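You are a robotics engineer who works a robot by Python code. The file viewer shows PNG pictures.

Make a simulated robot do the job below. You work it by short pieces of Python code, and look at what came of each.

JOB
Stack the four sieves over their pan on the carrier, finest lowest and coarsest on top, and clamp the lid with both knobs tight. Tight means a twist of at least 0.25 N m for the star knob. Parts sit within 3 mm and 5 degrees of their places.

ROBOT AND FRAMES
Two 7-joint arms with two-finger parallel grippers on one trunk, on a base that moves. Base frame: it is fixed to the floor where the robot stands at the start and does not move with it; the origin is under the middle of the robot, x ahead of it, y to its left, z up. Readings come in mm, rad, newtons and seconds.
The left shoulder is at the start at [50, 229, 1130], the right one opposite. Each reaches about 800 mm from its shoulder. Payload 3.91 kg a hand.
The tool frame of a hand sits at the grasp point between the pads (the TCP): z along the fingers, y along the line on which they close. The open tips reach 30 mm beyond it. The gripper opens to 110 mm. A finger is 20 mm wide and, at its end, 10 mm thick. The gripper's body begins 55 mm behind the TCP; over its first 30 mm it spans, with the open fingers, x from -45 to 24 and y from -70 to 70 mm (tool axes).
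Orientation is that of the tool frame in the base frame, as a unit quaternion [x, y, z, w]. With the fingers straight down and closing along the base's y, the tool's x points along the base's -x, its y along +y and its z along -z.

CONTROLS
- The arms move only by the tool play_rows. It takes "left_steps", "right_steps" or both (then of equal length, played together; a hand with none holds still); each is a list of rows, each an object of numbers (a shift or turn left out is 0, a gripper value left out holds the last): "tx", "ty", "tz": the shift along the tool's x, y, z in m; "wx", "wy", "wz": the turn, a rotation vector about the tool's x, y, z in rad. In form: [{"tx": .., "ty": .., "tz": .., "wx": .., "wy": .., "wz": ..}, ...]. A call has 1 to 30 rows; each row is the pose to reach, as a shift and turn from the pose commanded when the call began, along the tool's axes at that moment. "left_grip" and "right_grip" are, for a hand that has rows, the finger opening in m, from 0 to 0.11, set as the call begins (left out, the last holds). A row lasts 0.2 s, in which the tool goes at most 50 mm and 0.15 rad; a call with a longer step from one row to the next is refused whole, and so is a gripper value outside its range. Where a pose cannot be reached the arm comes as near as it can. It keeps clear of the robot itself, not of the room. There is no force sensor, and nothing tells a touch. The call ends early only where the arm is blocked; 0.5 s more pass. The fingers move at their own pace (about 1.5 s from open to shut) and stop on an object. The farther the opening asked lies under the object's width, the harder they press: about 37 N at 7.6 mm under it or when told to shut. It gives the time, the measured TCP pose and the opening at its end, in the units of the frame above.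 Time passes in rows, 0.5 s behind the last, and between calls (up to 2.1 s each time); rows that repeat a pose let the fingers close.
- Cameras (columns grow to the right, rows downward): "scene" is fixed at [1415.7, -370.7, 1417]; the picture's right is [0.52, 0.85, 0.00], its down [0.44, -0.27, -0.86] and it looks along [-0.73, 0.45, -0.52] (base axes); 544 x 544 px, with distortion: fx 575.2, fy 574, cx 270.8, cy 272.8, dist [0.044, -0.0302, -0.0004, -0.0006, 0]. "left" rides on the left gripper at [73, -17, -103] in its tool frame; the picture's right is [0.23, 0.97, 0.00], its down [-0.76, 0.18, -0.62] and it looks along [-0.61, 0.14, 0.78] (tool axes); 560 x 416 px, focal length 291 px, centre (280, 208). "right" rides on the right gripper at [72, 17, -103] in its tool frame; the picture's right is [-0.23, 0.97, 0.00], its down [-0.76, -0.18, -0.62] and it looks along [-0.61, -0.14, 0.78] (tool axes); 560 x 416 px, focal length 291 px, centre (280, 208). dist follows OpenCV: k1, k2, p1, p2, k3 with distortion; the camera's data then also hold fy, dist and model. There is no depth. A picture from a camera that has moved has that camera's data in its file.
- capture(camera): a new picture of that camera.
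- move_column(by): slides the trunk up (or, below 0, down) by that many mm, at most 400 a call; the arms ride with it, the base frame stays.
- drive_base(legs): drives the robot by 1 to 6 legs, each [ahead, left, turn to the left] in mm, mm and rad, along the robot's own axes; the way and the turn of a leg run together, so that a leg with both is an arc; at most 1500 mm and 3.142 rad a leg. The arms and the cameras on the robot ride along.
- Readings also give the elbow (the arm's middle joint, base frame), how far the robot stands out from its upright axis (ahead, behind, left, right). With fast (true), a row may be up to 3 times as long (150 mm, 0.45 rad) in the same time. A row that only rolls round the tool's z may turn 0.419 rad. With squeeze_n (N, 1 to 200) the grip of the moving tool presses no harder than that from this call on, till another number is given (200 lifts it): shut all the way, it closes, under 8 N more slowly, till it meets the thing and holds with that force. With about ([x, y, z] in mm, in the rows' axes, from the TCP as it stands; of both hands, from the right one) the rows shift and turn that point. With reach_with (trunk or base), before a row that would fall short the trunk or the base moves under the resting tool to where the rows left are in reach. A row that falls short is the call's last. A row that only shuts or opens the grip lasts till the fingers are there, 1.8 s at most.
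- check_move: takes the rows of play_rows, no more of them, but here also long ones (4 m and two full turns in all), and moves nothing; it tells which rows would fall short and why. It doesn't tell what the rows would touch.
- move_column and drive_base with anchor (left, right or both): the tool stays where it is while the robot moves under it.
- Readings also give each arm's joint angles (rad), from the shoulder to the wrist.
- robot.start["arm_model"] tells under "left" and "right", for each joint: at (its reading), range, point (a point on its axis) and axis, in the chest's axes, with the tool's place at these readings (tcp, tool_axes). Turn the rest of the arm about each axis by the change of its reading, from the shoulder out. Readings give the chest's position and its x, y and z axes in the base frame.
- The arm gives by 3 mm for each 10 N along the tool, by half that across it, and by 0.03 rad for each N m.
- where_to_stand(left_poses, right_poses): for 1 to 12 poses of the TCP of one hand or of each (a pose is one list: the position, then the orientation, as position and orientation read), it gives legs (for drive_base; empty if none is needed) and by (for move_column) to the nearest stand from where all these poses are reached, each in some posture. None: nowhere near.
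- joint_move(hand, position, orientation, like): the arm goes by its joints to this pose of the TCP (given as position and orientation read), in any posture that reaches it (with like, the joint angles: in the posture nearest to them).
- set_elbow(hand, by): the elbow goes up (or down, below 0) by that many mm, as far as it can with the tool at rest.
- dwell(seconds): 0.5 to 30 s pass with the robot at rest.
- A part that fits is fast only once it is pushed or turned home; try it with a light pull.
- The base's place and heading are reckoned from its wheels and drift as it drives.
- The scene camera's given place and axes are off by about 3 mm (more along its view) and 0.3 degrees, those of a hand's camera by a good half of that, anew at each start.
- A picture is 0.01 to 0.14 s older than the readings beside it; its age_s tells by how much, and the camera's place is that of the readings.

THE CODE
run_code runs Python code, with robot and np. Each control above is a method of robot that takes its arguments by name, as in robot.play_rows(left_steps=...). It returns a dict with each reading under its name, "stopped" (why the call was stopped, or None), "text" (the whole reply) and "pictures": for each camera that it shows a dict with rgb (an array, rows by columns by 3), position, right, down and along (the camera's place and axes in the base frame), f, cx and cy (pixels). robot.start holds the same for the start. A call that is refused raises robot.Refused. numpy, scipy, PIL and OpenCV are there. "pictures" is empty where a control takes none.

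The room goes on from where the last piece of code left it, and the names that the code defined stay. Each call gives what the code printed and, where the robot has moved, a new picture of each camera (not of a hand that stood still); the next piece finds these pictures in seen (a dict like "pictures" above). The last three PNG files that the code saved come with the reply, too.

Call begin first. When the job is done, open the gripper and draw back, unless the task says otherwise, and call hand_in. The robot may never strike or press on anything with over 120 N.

Request:
begin()

```text
The code runs in /workdir/runs/start0.
t: 0.0
left_position: [314.5, 314.8, 1077.4]
left_orientation: [0.0, 1.0, 0.0, 0.001]
left_opening: 110.1
left_joint angles: [-0.101, 2.0, 0.426, 2.213, 2.096, -1.55, 0.752]
left_elbow: [82.1, 506.4, 1265.1]
right_position: [490.2, -59.5, 1113.4]
right_orientation: [-0.001, 1.0, 0.0, -0.001]
right_opening: 110.2
right_joint angles: [1.756, 0.284, -1.272, 1.344, -1.468, 1.948, -2.035]
right_elbow: [344.5, -299.0, 1190.4]
trunk travel left (down, up): [-350.0, 153.0]
robot x, y, heading: [-2.9, 0.2, 0.002]
stands out: [535.0, 295.0, 581.0, 367.0]
chest position: [0.3, -0.5, 1129.9]
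chest axes: [[1.0, 0.0, 0.0], [0.0, 1.0, 0.0], [0.0, 0.0, 1.0]]
at 0 s; pictures: scene, right, left
```

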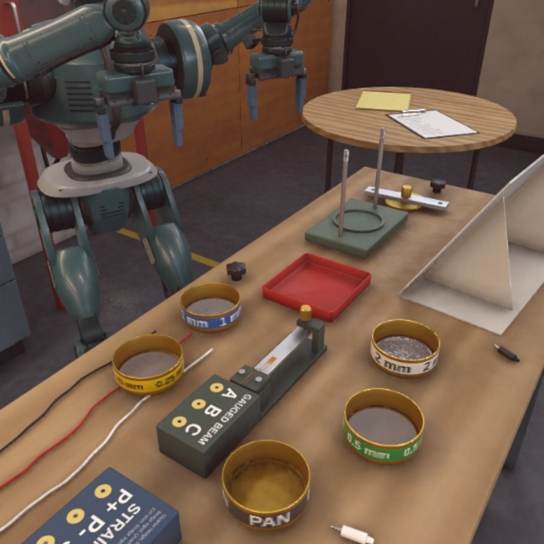

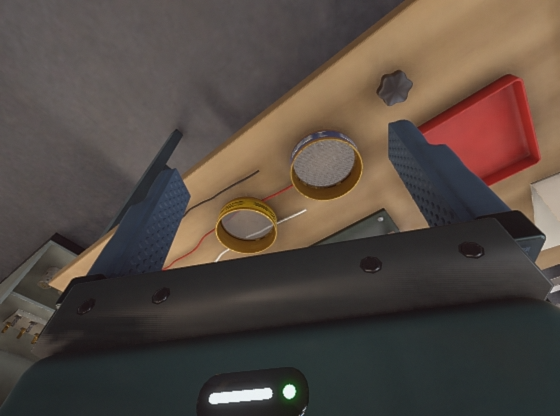

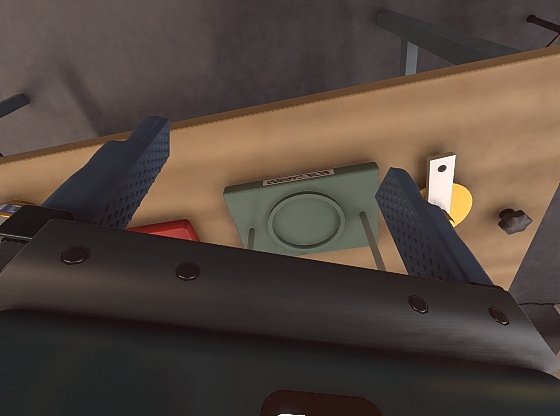

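```python
import numpy as np, cv2
from PIL import Image
print(robot.start.keys())
for k,v in robot.start.items():
    if k not in ('pictures','text'): print(k, v)
for k,p in robot.start['pictures'].items():
    print(k, {a:(b if a!='rgb' else b.shape) for a,b in p.items()})
sc=robot.start['pictures']['scene']['rgb']
Image.fromarray(sc).resize((1632,1632),Image.LANCZOS).save('scene0.png')
Image.fromarray(sc[110:290,280:480]).resize((1400,1260),Image.LANCZOS).save('scene0c.png')
print([m for m in dir(robot) if not m.startswith('_')])
```

```text
dict_keys(['stopped', 'text', 't', 'left_position', 'left_orientation', 'left_opening', 'left_joint angles', 'left_elbow', 'right_position', 'right_orientation', 'right_opening', 'right_joint angles', 'right_elbow', 'trunk travel left (down, up)', 'robot x, y, heading', 'stands out', 'chest position', 'chest axes', 'pictures', 'arm_model'])
stopped None
t 0.0
left_position [314.5, 314.8, 1077.4]
left_orientation [0.0, 1.0, 0.0, 0.001]
left_opening 110.1
left_joint angles [-0.101, 2.0, 0.426, 2.213, 2.096, -1.55, 0.752]
left_elbow [82.1, 506.4, 1265.1]
right_position [490.2, -59.5, 1113.4]
right_orientation [-0.001, 1.0, 0.0, -0.001]
right_opening 110.2
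right_joint angles [1.756, 0.284, -1.272, 1.344, -1.468, 1.948, -2.035]
right_elbow [344.5, -299.0, 1190.4]
trunk travel left (down, up) [-350.0, 153.0]
robot x, y, heading [-2.9, 0.2, 0.002]
stands out [535.0, 295.0, 581.0, 367.0]
chest position [0.3, -0.5, 1129.9]
chest axes [[1.0, 0.0, 0.0], [0.0, 1.0, 0.0], [0.0, 0.0, 1.0]]
arm_model {'left': {'at': [-0.10071, 1.99997, 0.42673, 2.21255, 2.09527, -1.5495, 0.75259], 'range': [[-1.15192, 2.96706], [-0.40143, 2.56563], [-2.56563, 2.56563], [0.03491, 2.51327], [-2.86234, 2.86234], [-2.00713, 2.00713], [-3.00197, 3.00197]], 'point': [[50.0, 164.6, 0.0], [50.0, 229.0, 0.0], [53.9, 313.6, 38.5], [81.8, 507.5, 134.0], [164.0, 454.5, 142.0], [313.0, 315.3, 137.6], [313.0, 315.3, 82.6]], 'axis': [[0.0, -1.0, 0.0], [0.9949, 0.0, -0.1005], [-0.0418, -0.9093, -0.414], [0.3285, 0.3788, -0.8652], [-0.7308, 0.6823, 0.0212], [-0.6825, -0.7309, -0.0003], [-0.0002, -0.0002, 1.0]], 'slides': [False, False, False, False, False, False, False], 'tcp': [313.1, 315.3, -52.4], 'tool_axes': [[-1.0, -0.0015, -0.0002], [-0.0015, 1.0, 0.0002], [0.0002, 0.0002, -1.0]]}, 'right': {'at': [1.75563, 0.28519, -1.27287, 1.34443, -1.4673, 1.94849, -2.03575], 'range': [[-1.15192, 2.96706], [-0.40143, 2.56563], [-2.56563, 2.56563], [0.03491, 2.51327], [-2.86234, 2.86234], [-2.00713, 2.00713], [-3.00197, 3.00197]], 'point': [[50.0, -164.6, 0.0], [50.0, -229.0, 0.0], [137.7, -255.2, 16.4], [346.6, -297.9, 61.4], [404.1, -227.7, 98.7], [489.1, -58.3, 174.0], [489.1, -58.3, 119.0]], 'axis': [[0.0, -1.0, 0.0], [0.1837, 0.0, -0.983], [0.9433, -0.2814, 0.1763], [-0.2568, -0.2816, 0.9245], [0.4169, 0.8308, 0.3689], [-0.8938, 0.4484, 0.0001], [0.0, 0.0001, -1.0]], 'slides': [False, False, False, False, False, False, False], 'tcp': [489.1, -58.2, -16.0], 'tool_axes':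 [[-1.0, 0.0001, 0.0], [0.0001, 1.0, 0.0001], [0.0, 0.0001, -1.0]]}}
scene {'position': array([1415.7, -370.7, 1417. ]), 'right': array([0.5201, 0.8541, 0.    ]), 'down': array([ 0.4411, -0.2687, -0.8563]), 'along': array([-0.7313,  0.4454, -0.5165]), 'f': 575.2, 'cx': 270.8, 'cy': 272.8, 'fy': 574.0, 'dist': array([ 0.044 , -0.0302, -0.0004, -0.0006,  0.    ]), 'model': 'radial', 'age_s': 0.086, 'rgb': (544, 544, 3)}
right {'position': array([ 414.7,  -39.9, 1216.3]), 'right': array([ 2.275e-01,  9.738e-01, -1.000e-04]), 'down': array([ 0.7614, -0.1779,  0.6234]), 'along': array([ 0.607 , -0.1419, -0.7819]), 'f': 290.9, 'cx': 280.0, 'cy': 208.0, 'age_s': 0.076, 'rgb': (416, 560, 3)}
left {'position': array([ 241.2,  298.2, 1181.7]), 'right': array([-2.282e-01,  9.736e-01,  5.000e-04]), 'down': array([0.7612, 0.1781, 0.6236]), 'along': array([ 0.6071,  0.1426, -0.7817]), 'f': 290.9, 'cx': 280.0, 'cy': 208.0, 'age_s': 0.096, 'rgb': (416, 560, 3)}
['Refused', 'start']
at 0 s; pictures: scene0.png, scene0c.png
```

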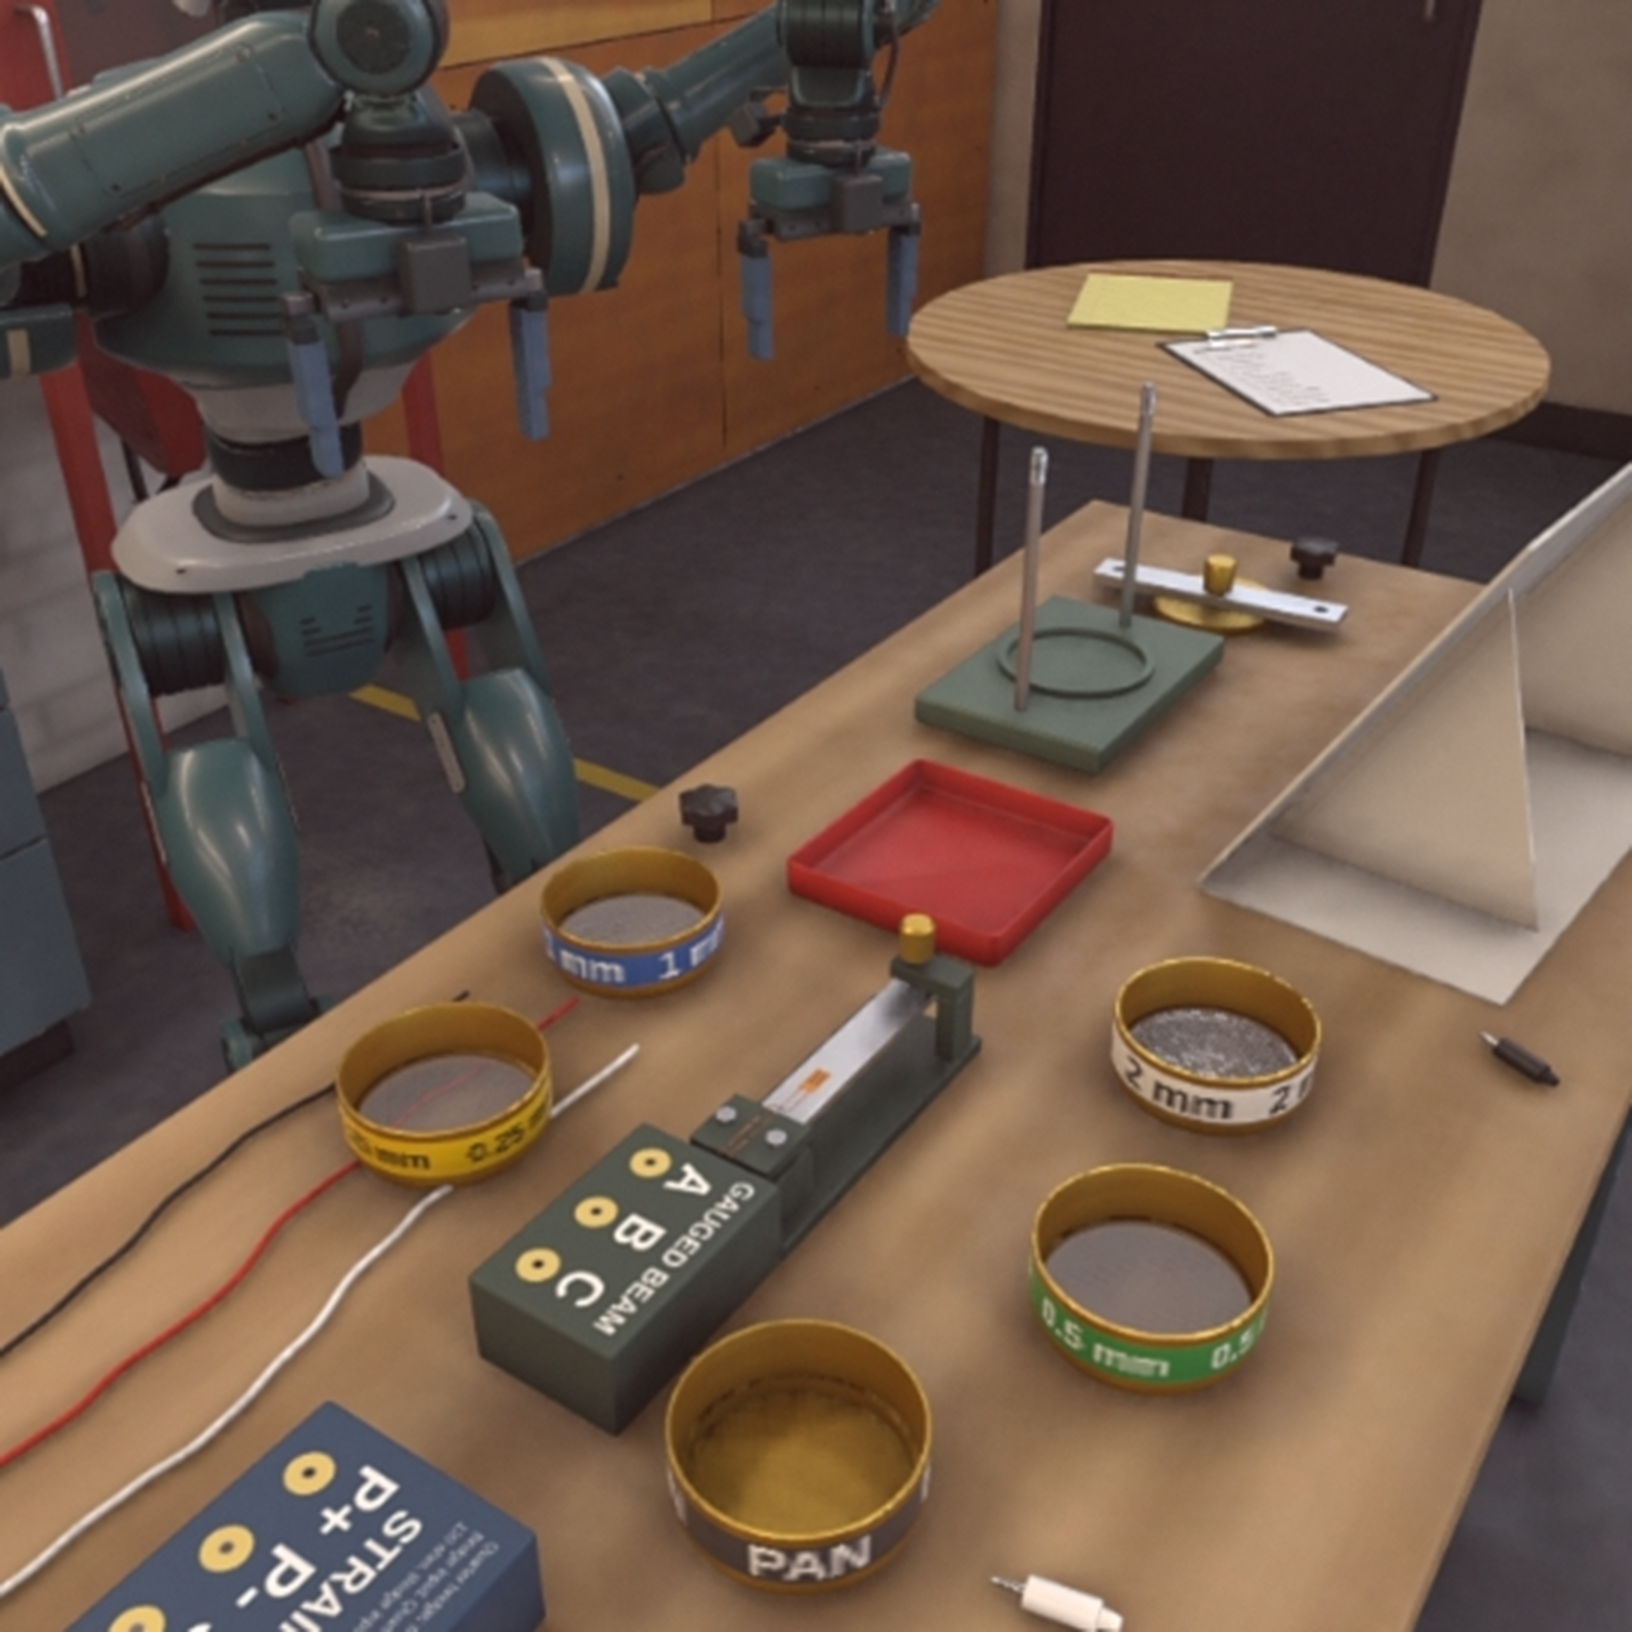

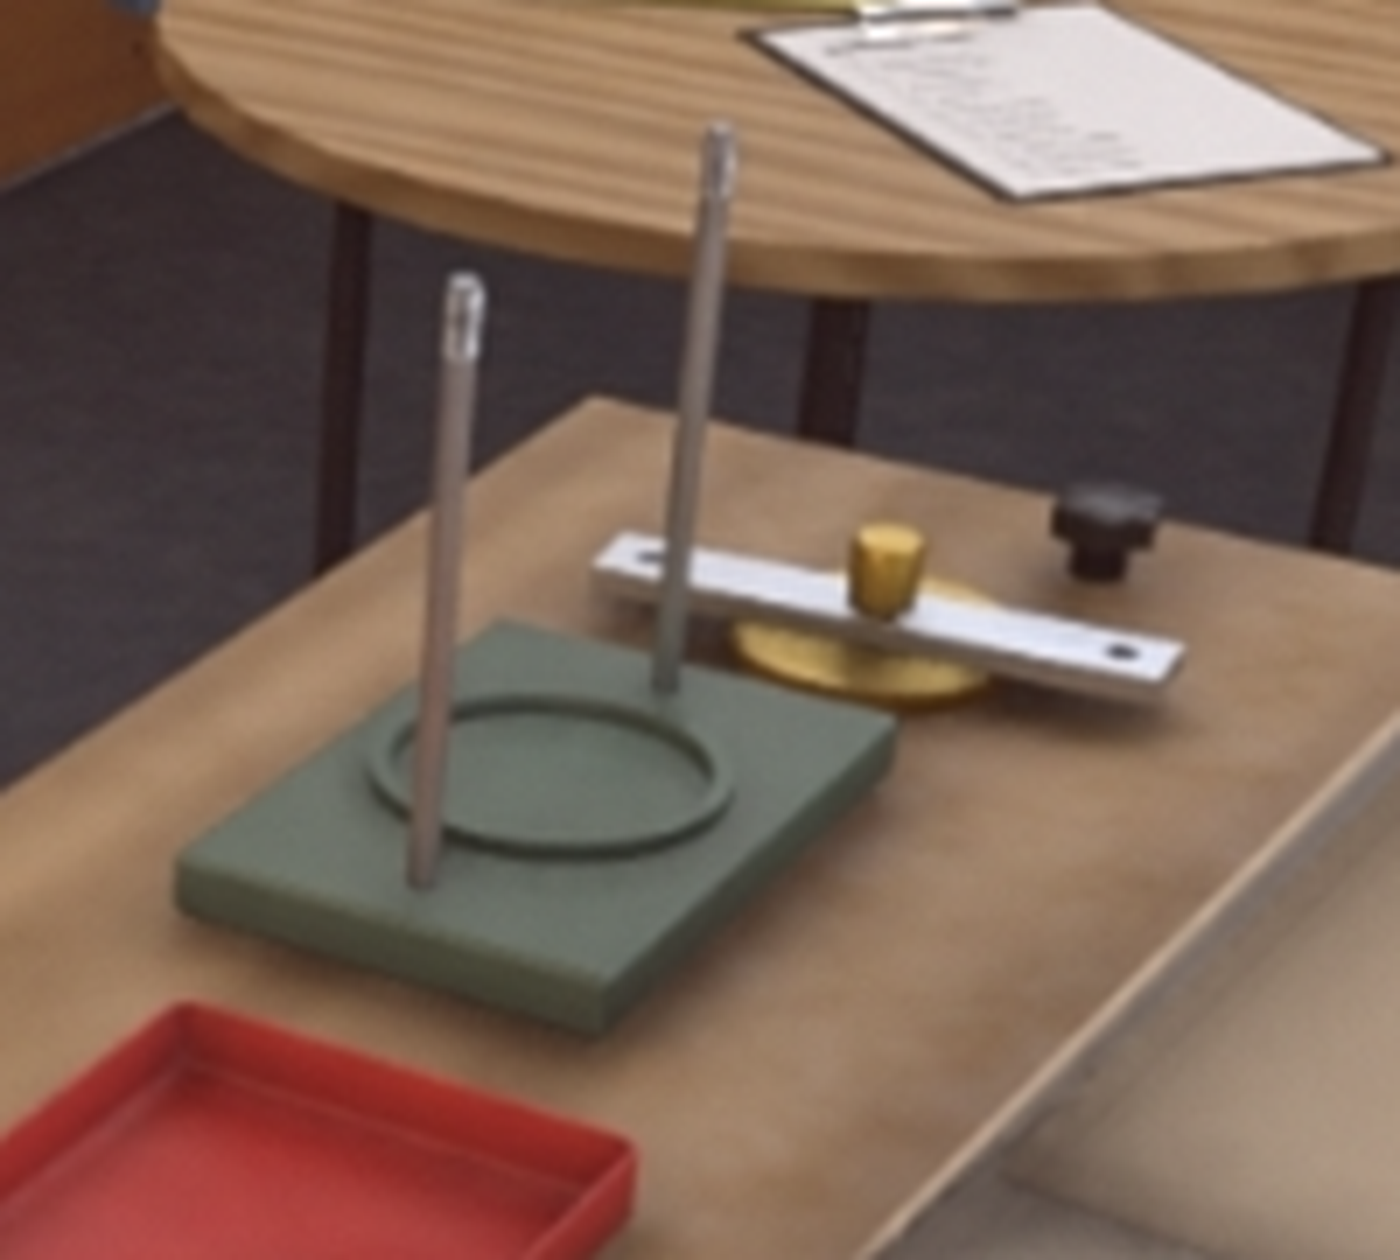

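```python
from scipy.spatial.transform import Rotation as Rot
from scipy.optimize import least_squares
np.set_printoptions(precision=2,suppress=True,linewidth=150)
def camR(p):
    R=np.array([p['right'],p['down'],p['along']],float)
    u,s,vt=np.linalg.svd(R); return u@vt
def Kmat(p): return np.array([[p['f'],0,p['cx']],[0,p.get('fy',p['f']),p['cy']],[0,0,1.]])
def ray(p,uv):
    uv=np.array(uv,float).reshape(-1,1,2)
    n=cv2.undistortPoints(uv,Kmat(p),np.array(p.get('dist',np.zeros(5)),float)).reshape(-1,2)
    d=np.c_[n,np.ones(len(n))]@camR(p)
    return d/np.linalg.norm(d,axis=1,keepdims=True)
def proj(p,X):
    X=np.array(X,float).reshape(-1,3)
    Xc=(X-p['position'])@camR(p).T
    x=Xc[:,0]/Xc[:,2]; y=Xc[:,1]/Xc[:,2]
    k=np.array(p.get('dist',np.zeros(5)),float)
    r2=x*x+y*y; rad=1+k[0]*r2+k[1]*r2**2+k[4]*r2**3
    xd=x*rad+2*k[2]*x*y+k[3]*(r2+2*x*x); yd=y*rad+k[2]*(r2+2*y*y)+2*k[3]*x*y
    return np.c_[p['f']*xd+p['cx'],p.get('fy',p['f'])*yd+p['cy']]
def onz(p,uv,z):
    d=ray(p,uv); t=(z-p['position'][2])/d[:,2]
    r=p['position']+d*t[:,None]
    return r[0] if len(r)==1 else r
def tri(obs):
    A=np.zeros((3,3));b=np.zeros(3)
    for p,uv in obs:
        d=ray(p,uv)[0];M=np.eye(3)-np.outer(d,d);A+=M;b+=M@p['position']
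    X=np.linalg.solve(A,b)
    return X,[np.round(proj(p,X)[0]-uv,1).tolist() for p,uv in obs]
def zoom(p,box=None,s=3,name='z.png',grid=20,pts=None,curves=None,gamma=1.0):
    im=p['rgb'];H,W=im.shape[:2]
    if box is None: box=(0,0,W,H)
    x0,y0,x1,y1=[int(v) for v in box]; x0=max(x0,0);y0=max(y0,0);x1=min(x1,W);y1=min(y1,H)
    c=im[y0:y1,x0:x1]
    if gamma!=1: c=(255*(c/255.)**gamma).astype(np.uint8)
    c=cv2.resize(c,None,fx=s,fy=s,interpolation=cv2.INTER_CUBIC).copy()
    f=lambda u,v:((u-x0+0.5)*s-0.5,(v-y0+0.5)*s-0.5)
    if grid:
        for u in range((x0//grid+1)*grid,x1,grid):
            a=int(round(f(u,0)[0])); cv2.line(c,(a,0),(a,10),(255,255,0),1); cv2.putText(c,str(u),(a-12,22),0,0.4,(255,255,0),1)
            for v in range((y0//grid+1)*grid,y1,grid):
                b=int(round(f(0,v)[1])); cv2.circle(c,(a,b),1,(0,255,255),-1)
        for v in range((y0//grid+1)*grid,y1,grid):
            b=int(round(f(0,v)[1])); cv2.line(c,(0,b),(10,b),(255,255,0),1); cv2.putText(c,str(v),(12,b+4),0,0.4,(255,255,0),1)
    if pts is not None:
        for u,v in np.array(pts).reshape(-1,2):
            a,b=f(u,v); cv2.drawMarker(c,(int(round(a)),int(round(b))),(255,0,255),cv2.MARKER_CROSS,9,1)
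    if curves is not None:
        for cu in curves:
            for u,v in cu:
                a,b=f(u,v)
                if abs(a)<1e4 and abs(b)<1e4: cv2.circle(c,(int(round(a*8)),int(round(b*8))),8,(0,255,0),-1,cv2.LINE_AA,3)
    Image.fromarray(c).save(name)
    return c
P0=robot.start['pictures']
zoom(P0['left'],(180,100,560,320),4,'a.png')
zoom(P0['right'],(180,40,560,280),4,'b.png')
zoom(P0['scene'],(100,220,460,544),4,'c.png')
```

```text
at 0 s; pictures: a.png, b.png, c.png
```

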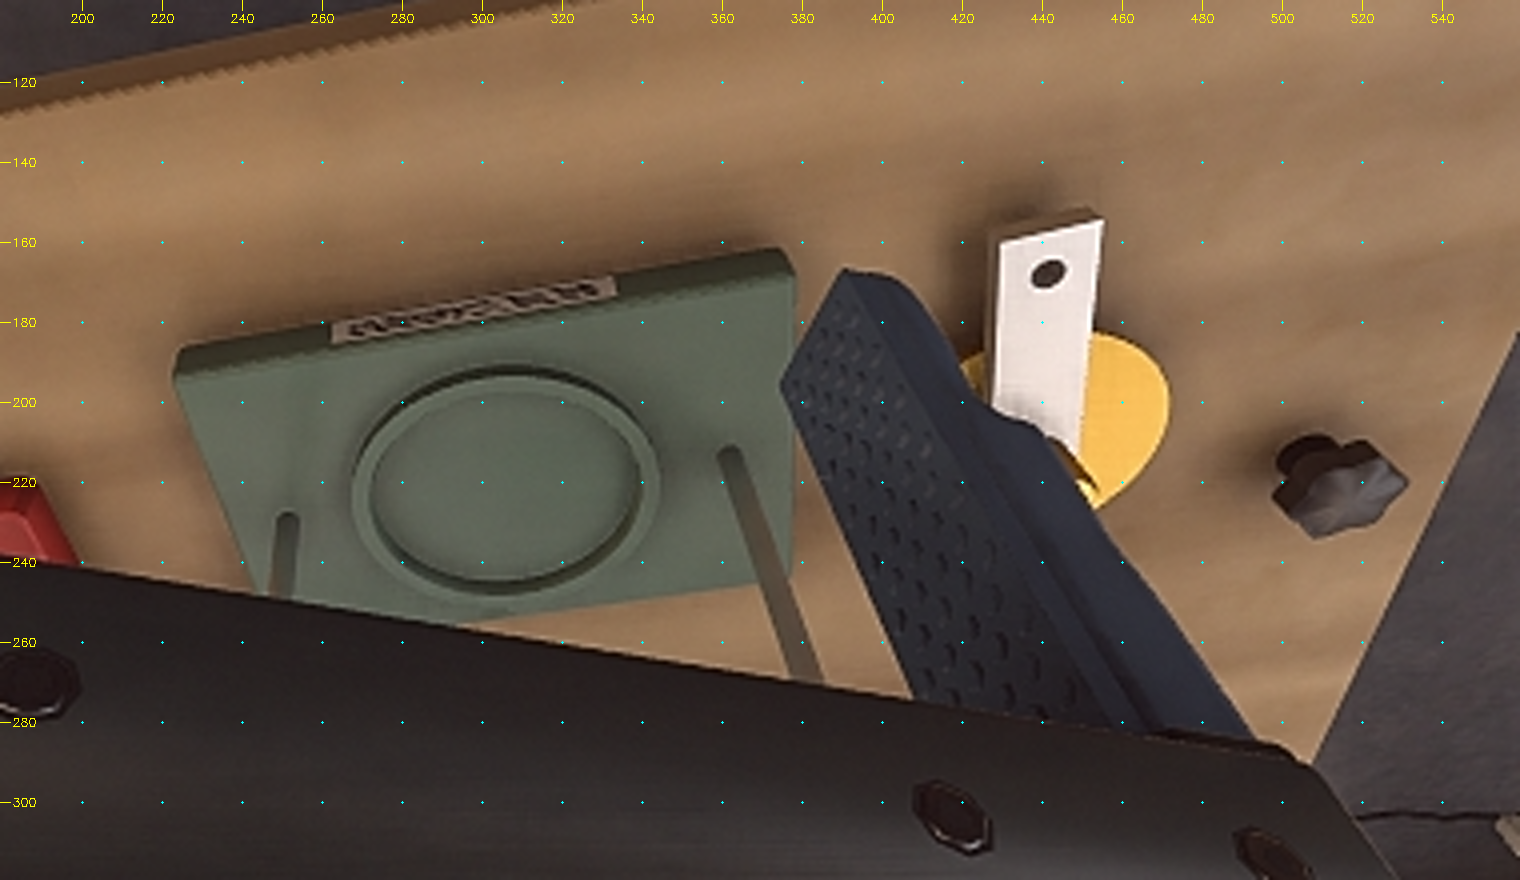

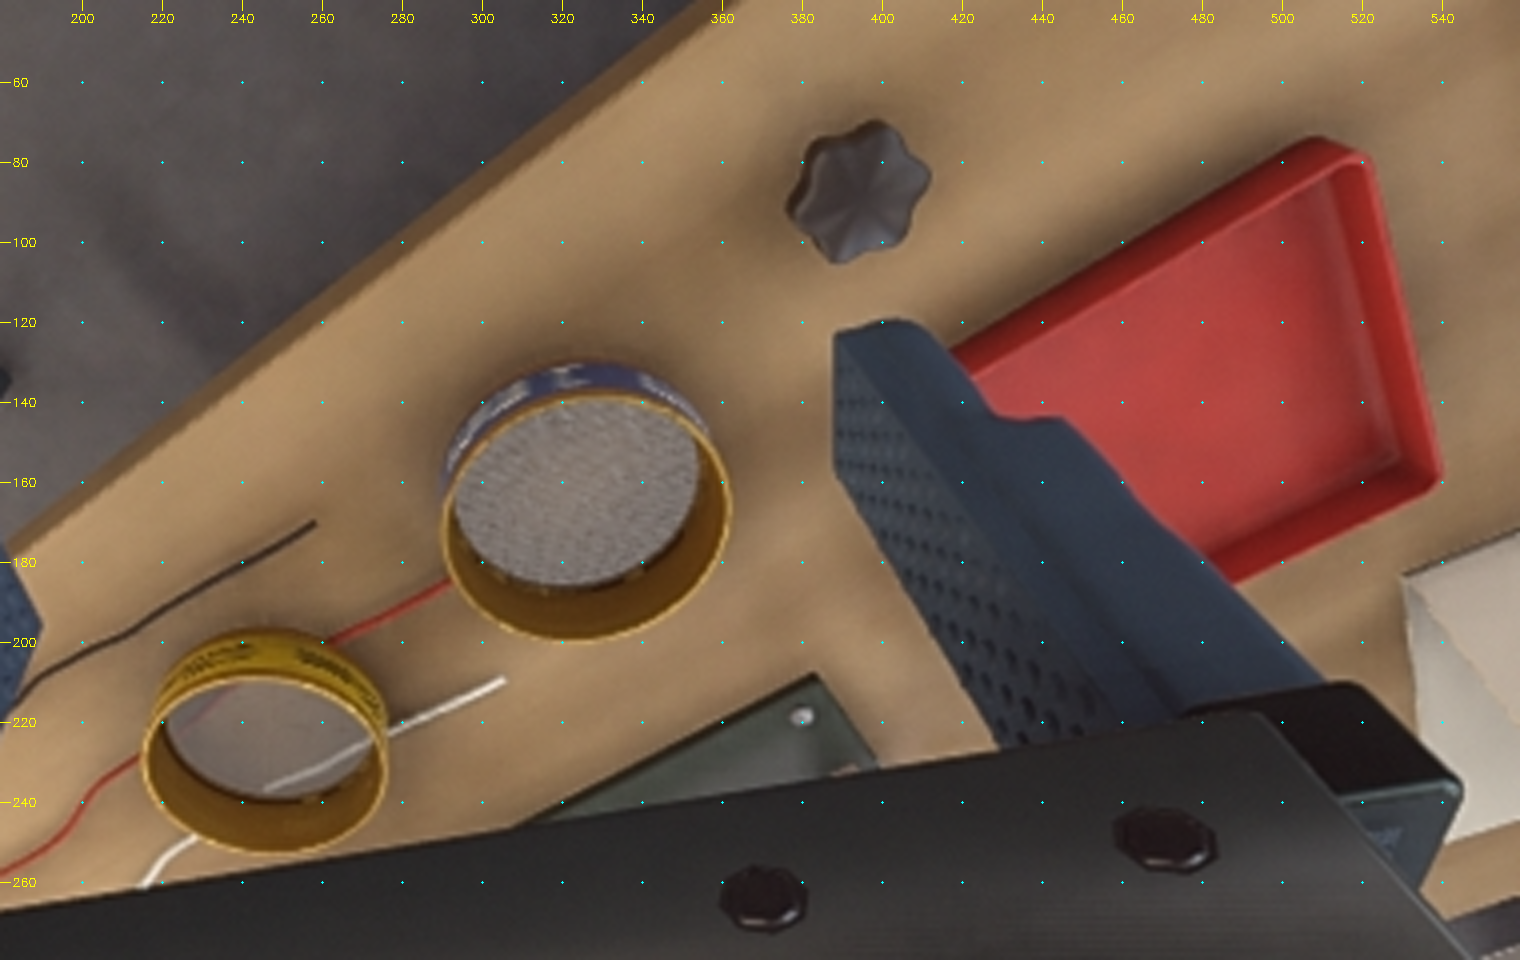

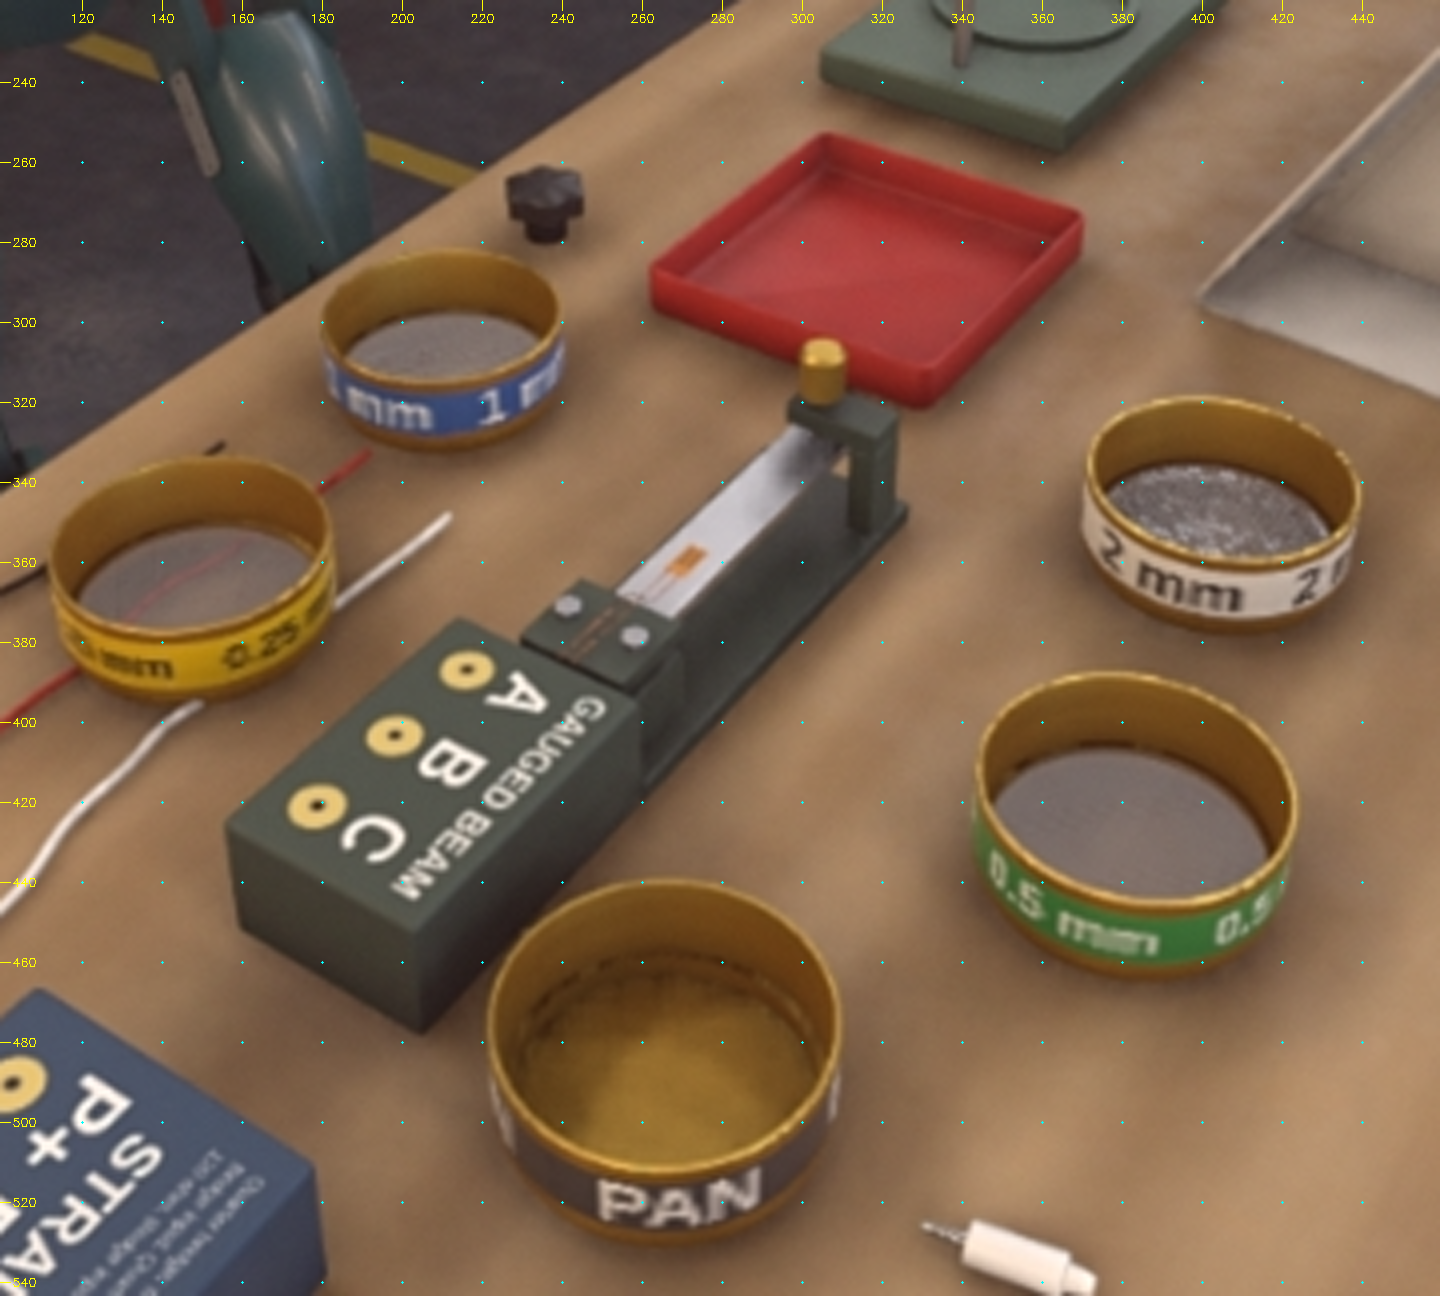

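```python
S,L,Rr=P0['scene'],P0['left'],P0['right']
for n,o in dict(rod1=[(S,(339.9,235.3)),(L,(251.5,230))],rod2=[(S,(374.6,207.9)),(L,(362,213))],hole=[(S,(372.7,189)),(L,(441.5,167.8))],
   k2=[(S,(437.7,181)),(L,(515,222))],k1=[(S,(235.5,265)),(Rr,(395,87.5))],w=[(S,(212,349)),(Rr,(305.5,209.5))],b=[(S,(155,331)),(Rr,(258,170))],
   s1=[(S,(209.3,298.5)),(Rr,(326,168))],s025=[(S,(147,356))  ,(Rr,(245.5,230.5))], c1=[(S,(305,233)),(L,(223,194))],c2=[(S,(352,199)),(L,(378,167.5))]).items():
    print(n,*tri(o))
```

```text
rod1 [554.04 326.59 847.97] [[-0.4, 0.2], [0.4, 0.4]]
rod2 [483.42 481.91 847.02] [[-0.4, 0.3], [0.6, 0.6]]
hole [388.   556.18 844.07] [[-0.4, 0.4], [0.8, 0.8]]
k2 [447.18 719.51 848.92] [[-1.0, 1.2], [2.2, 1.9]]
k1 [550.21  73.81 848.6 ] [[-0.8, 0.4], [1.5, 0.2]]
w [732.66 -68.07 824.26] [[-0.5, 0.1], [0.5, 0.1]]
b [ 637.57 -127.7   823.7 ] [[0.2, -0.0], [-0.2, -0.0]]
s1 [638.84 -24.49 855.17] [[-0.1, 0.0], [0.1, 0.0]]
s025 [ 730.36 -174.08  853.77] [[0.1, -0.0], [-0.1, -0.0]]
c1 [498.06 274.95 843.12] [[-0.2, 0.1], [0.3, 0.2]]
c2 [407.8  474.04 842.9 ] [[-0.6, 0.4], [1.0, 1.0]]
at 0 s; pictures: none, as the robot has not moved
```

```python
ZT=822
def circ(c,r,n=60):
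    a=np.linspace(0,2*np.pi,n,endpoint=False); return np.c_[c[0]+r*np.cos(a),c[1]+r*np.sin(a),np.full(n,c[2])]
def fitc(p,uv,z):
    X=onz(p,uv,z)
    r=least_squares(lambda q:np.hypot(X[:,0]-q[0],X[:,1]-q[1])-q[2],[*X[:,:2].mean(0),40])
    return r.x,r.fun
rim=dict(pan=[(222.5,476),(309,474),(266,440),(266,512)],s05=[(343.5,413),(423.5,420),(381,388),(387,445.5)],s2=[(371.5,337),(439,343),(402,319),(409,360)],s1=[(180,300),(239,297),(211,282),(208,315)],s025=[(112,360),(182,353),(151,334),(143,377.5)])
for k,v in rim.items(): print(k,fitc(S,v,855))
print('edge',onz(S,[(0,408),(364,167),(495,194),(471,544),(544,370)],ZT))
print('edgeL',onz(L,[(0,162),(560,55)],ZT))
print('rod tops',[onz(S,(346.2,149),z) for z in (1000,1010,1020,1030)],[onz(S,(382.7,127.5),z) for z in (1000,1010,1020,1030)])
def topview(p,z,x0,x1,y0,y1,res=1.0,name='top.png',g=50):
    xs=np.arange(x1,x0,-res);ys=np.arange(y1,y0,-res)
    XX,YY=np.meshgrid(xs,ys,indexing='ij')
    uv=proj(p,np.c_[XX.ravel(),YY.ravel(),np.full(XX.size,z)]).reshape(*XX.shape,2).astype(np.float32)
    c=cv2.remap(p['rgb'],uv[...,0],uv[...,1],cv2.INTER_CUBIC)
    if g:
      for x in np.arange(np.ceil(x0/g)*g,x1,g):
        i=int(round((x1-x)/res)); cv2.putText(c,str(int(x)),(0,i+4),0,0.4,(255,255,0),1)
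        for y in np.arange(np.ceil(y0/g)*g,y1,g):
            j=int(round((y1-y)/res)); cv2.circle(c,(j,i),1,(0,255,255),-1)
      for y in np.arange(np.ceil(y0/g)*g,y1,g):
        j=int(round((y1-y)/res)); cv2.putText(c,str(int(y)),(j-12,12),0,0.4,(255,255,0),1)
    if name: Image.fromarray(c).save(name)
    return c
topview(S,ZT,200,1300,-500,900,1.0);
```

```text
pan (array([1014.1 , -133.05,   51.86]), array([-0.33, -0.33,  0.32,  0.34]))
s05 (array([1013.23,   50.26,   52.66]), array([-0.07, -0.08,  0.07,  0.08]))
s2 (array([903.22, 190.47,  52.73]), array([-0.38, -0.4 ,  0.36,  0.42]))
s1 (array([636.78, -22.6 ,  52.14]), array([-0.45, -0.45,  0.43,  0.47]))
s025 (array([ 729.01, -172.98,   52.15]), array([ 0.14,  0.14, -0.13, -0.15]))
edge [[ 692.34 -383.35  822.  ]
 [ 208.84  677.93  822.  ]
 [ 537.57  839.36  822.  ]
 [1191.3    27.76  822.  ]
 [1044.35  352.47  822.  ]]
edgeL [[529.66 -37.76 822.  ]
 [237.02 617.96 822.  ]]
rod tops [array([ 464.35,  400.8 , 1000.  ]), array([ 487.17,  382.29, 1010.  ]), array([ 509.98,  363.79, 1020.  ]), array([ 532.8 ,  345.29, 1030.  ])] [array([ 387.  ,  570.49, 1000.  ]), array([ 411.67,  547.92, 1010.  ]), array([ 436.34,  525.35, 1020.  ]), array([ 461.01,  502.78, 1030.  ])]
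at 0 s; pictures: top.png
```

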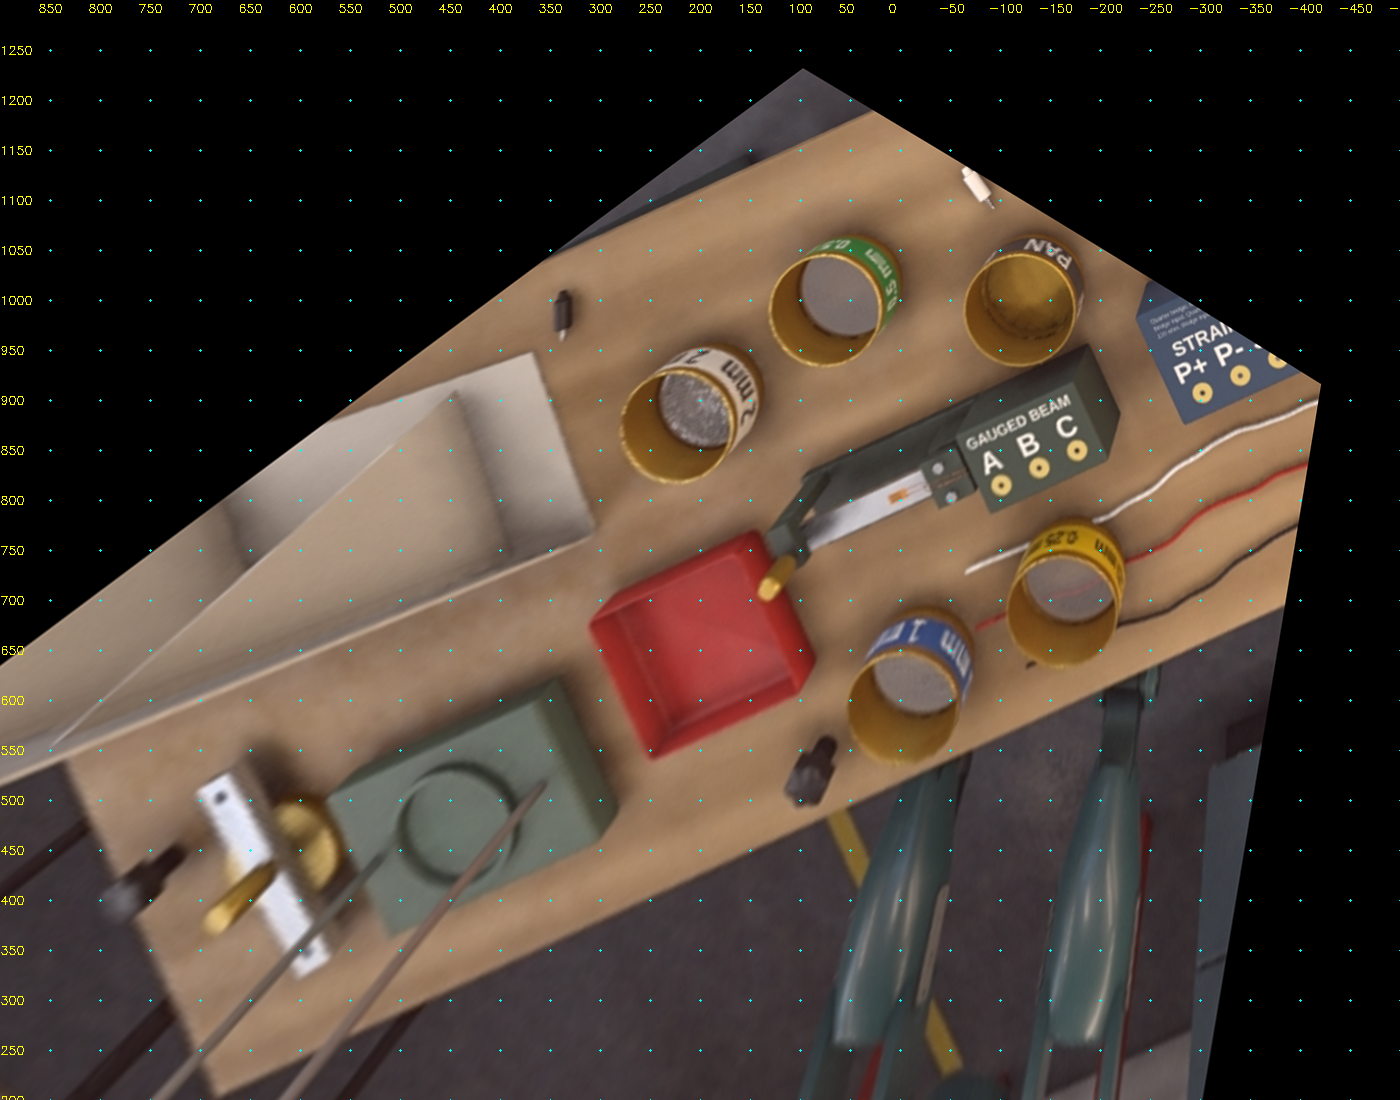

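```python
ST=dict(robot.start)
def upd(r):
    global ST
    for k,v in r.items():
        if k not in('pictures',): ST[k]=v
    if r.get('stopped'): print('STOPPED:',r['stopped'])
    return r
def pose(h): return np.array(ST[h+'_position'],float),Rot.from_quat(ST[h+'_orientation']).as_matrix()
def Rz(a): return Rot.from_euler('z',a,degrees=True).as_matrix()
def Ry(a): return Rot.from_euler('y',a,degrees=True).as_matrix()
def Rx(a): return Rot.from_euler('x',a,degrees=True).as_matrix()
RD=np.diag([-1.,1,-1])
def ori(yaw,tilt=0,roll=0):
    # tilt>0: fingers lean ahead (toward yaw direction); roll about tool z
    return Rz(yaw)@Ry(-tilt)@RD@Rz(roll)
def quat(R): return Rot.from_matrix(R).as_quat().tolist()
AM=robot.start['arm_model']
def fk(h,q,full=False):
    m=AM[h];R=np.eye(3);t=np.zeros(3);pts=[]
    for i in range(7):
        a=np.array(m['axis'][i]);a/=np.linalg.norm(a);c=np.array(m['point'][i])
        pts.append(R@c+t)
        Ri=Rot.from_rotvec(a*(q[i]-m['at'][i])).as_matrix()
        t=R@(c-Ri@c)+t;R=R@Ri
    p=R@np.array(m['tcp'])+t;Rt=R@np.array(m['tool_axes']).T
    return (p,Rt,pts) if full else (p,Rt)
def chest(): return np.array(ST['chest position']),np.array(ST['chest axes']).T
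def ik(h,p,R,q0=None,ch=None,w=0.3):
    c,C=ch if ch is not None else chest()
    pl=C.T@(np.array(p)-c);Rl=C.T@R
    rg=np.array(AM[h]['range']);lo,hi=rg[:,0]+0.03,rg[:,1]-0.03
    q0=np.clip(ST[h+'_joint angles'] if q0 is None else q0,lo+1e-3,hi-1e-3)
    def f(q):
        a,b=fk(h,q);return np.r_[a-pl,200*Rot.from_matrix(b@Rl.T).as_rotvec(),w*(q-q0)]
    r=least_squares(f,q0,bounds=(lo,hi),max_nfev=60)
    return r.x,np.linalg.norm(r.fun[:6])
for h in('left','right'):
    pts=np.array(AM[h]['point']);print(h,np.linalg.norm(pts[3]-pts[1]),np.linalg.norm(pts[5]-pts[3]))
    print(max(np.linalg.norm(fk(h,[0,0,0,e,0,0,0],True)[2][5]-pts[1]) for e in np.linspace(0,1,20)))
    print(fk(h,np.zeros(7)))
A0=24.4;nn=np.array([np.cos(np.radians(A0)),np.sin(np.radians(A0)),0]);tt=np.array([-nn[1],nn[0],0])
OBJ=dict(pan=[1014,-133],s025=[729,-173],s05=[1013,50],s1=[637,-23],s2=[903,190],k1=[550,74],k2=[447,719],car=[518.7,404.2])
for k,v in OBJ.items(): print(k,np.dot(v,nn[:2]),np.dot(v,tt[:2]))
for tilt in(0,30):
  for k in('pan','s05'):
    r=robot.where_to_stand(right_poses=[[*OBJ[k],860,*quat(ori(A0,tilt))]]);print(k,tilt,r['text'])
```

```text
left 310.6919535488488 300.6779672673074
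611.330141734216
(array([  49.94,  228.87, -800.07]), array([[-1., -0., -0.],
       [-0.,  1., -0.],
       [ 0., -0., -1.]]))
right 310.62635110370144 300.6545692318678
611.2362964475382
(array([  49.86, -228.94, -799.97]), array([[-1.,  0., -0.],
       [ 0.,  1., -0.],
       [ 0., -0., -1.]]))
pan 868.4903428907995 -540.0088187293069
s025 592.4213223680574 -458.7014026615596
s05 943.1777698878844 -372.94060437195196
s1 570.6040900475704 -284.0932459967752
s2 900.837187374641 -200.00340457838755
k1 531.4457412504136 -159.81684550384088
k2 704.0976814242067 470.1238719880712
car 639.3484253952439 153.82106794786696
pan 0 legs: [[375.0, -75.0, 0.0], [0.0, 0.0, 0.524]]
by: -100.0
s05 0 legs: [[300.0, 0.0, 0.0], [0.0, 0.0, 1.047]]
by: -100.0
pan 30 legs: [[375.0, -75.0, 0.0], [0.0, 0.0, 0.262]]
by: 0.0
s05 30 legs: [[300.0, 75.0, 0.0], [0.0, 0.0, 0.524]]
by: 0.0
at 0 s; pictures: scene
```

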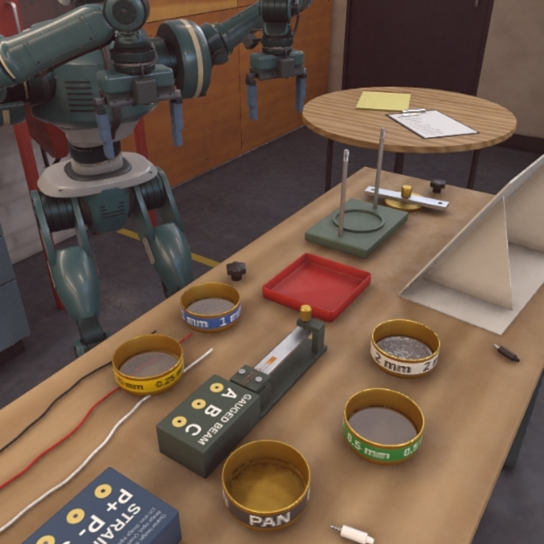

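```python
CMD={}
def resync(h=None):
    for a in([h] if h else ['left','right']): CMD[a]=pose(a)
resync()
def mkrows(base,poses,about=None):
    p0,R0=base;rows=[]
    for p,R in poses:
        d=R0.T@(p-p0)/1000;w=Rot.from_matrix(R0.T@R).as_rotvec()
        rows.append(dict(tx=float(d[0]),ty=float(d[1]),tz=float(d[2]),wx=float(w[0]),wy=float(w[1]),wz=float(w[2])))
    return rows
def interp(a,b,v=30,w=0.12,nmin=1,smooth=True):
    (p0,R0),(p1,R1)=a,b
    rv=Rot.from_matrix(R0.T@R1).as_rotvec()
    k=max(np.linalg.norm(p1-p0)/v,np.linalg.norm(rv)/w)
    n=max(int(np.ceil(k)),nmin)
    if smooth and n>=3:
        ws=np.r_[0.33,0.67,np.ones(n-2),0.67,0.33];s=np.cumsum(ws)/ws.sum()
    else: s=np.arange(1,n+1)/n
    return [(p0+(p1-p0)*x,R0@Rot.from_rotvec(rv*x).as_matrix()) for x in s]
def err(h,p,R):
    a,b=pose(h);return a-p,np.degrees(Rot.from_matrix(b@R.T).as_rotvec())
def play(h,poses,grip=None,**kw):
    r=None
    for i in range(0,len(poses),30):
        ch=poses[i:i+30];a={h+'_steps':mkrows(CMD[h],ch)}
        if grip is not None: a[h+'_grip']=grip/1000
        r=upd(robot.play_rows(**a,**kw));CMD[h]=ch[-1]
        e,ew=err(h,*ch[-1])
        if r.get('stopped') or np.linalg.norm(e)>12 or np.linalg.norm(ew)>5:
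            print('!! short',e,ew,r['text']);resync(h);raise RuntimeError('short')
    return r
def go(h,p=None,R=None,v=30,w=0.12,grip=None,free=True,hold=0,q=False,**kw):
    if free: resync(h)
    p=CMD[h][0] if p is None else np.array(p,float);R=CMD[h][1] if R is None else R
    r=play(h,interp(CMD[h],(p,R),v,w)+[(p,R)]*hold,grip,**kw)
    e,ew=err(h,p,R)
    if not q: print(h,'at',pose(h)[0],'err',e,ew,'open',ST[h+'_opening'],'q',ST[h+'_joint angles'])
    return r
def chk(h,wps):
    r=robot.check_move(**{h+'_steps':mkrows(pose(h),[(np.array(p,float),R) for p,R in wps])});print(r['text']);return r
def cap(c):
    r=robot.capture(camera=c);upd(r);return r['pictures'][c]
chk('left',[([330,315,1200],ori(0)),([440,400,1230],ori(15,40))])
```

```text
every row is in reach
at 0 s; pictures: scene
```

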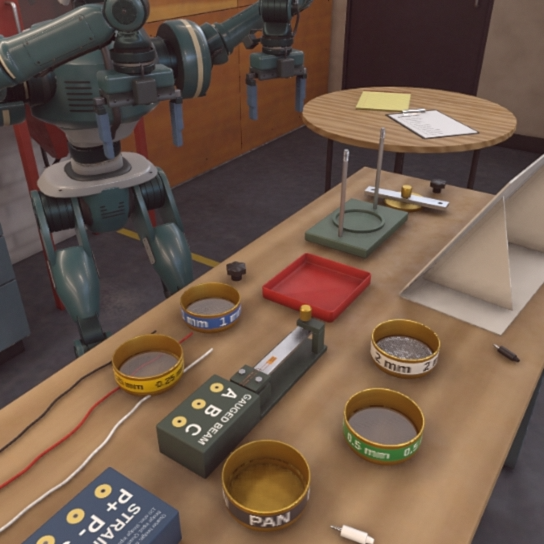

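```python
go('left',[330,315,1200],ori(0));go('left',[480,420,1230],ori(15,40))
pl=cap('left');zoom(pl,None,3,'a.png',grid=0);
```

```text
left at [ 330.   314.5 1199.7] err [ 0.  -0.5 -0.3] [ 0.   -0.11  0.  ] open 110.1 q [-0.072, 2.213, 0.586, 1.885, 2.344, -1.751, 0.611]
left at [ 478.4  422.2 1229.4] err [-1.6  2.2 -0.6] [ 0.05  0.4  -0.17] open 110.1 q [-0.113, 2.131, 0.494, 1.719, 1.765, -1.239, 0.679]
at 4 s; pictures: scene, left, a.png
```

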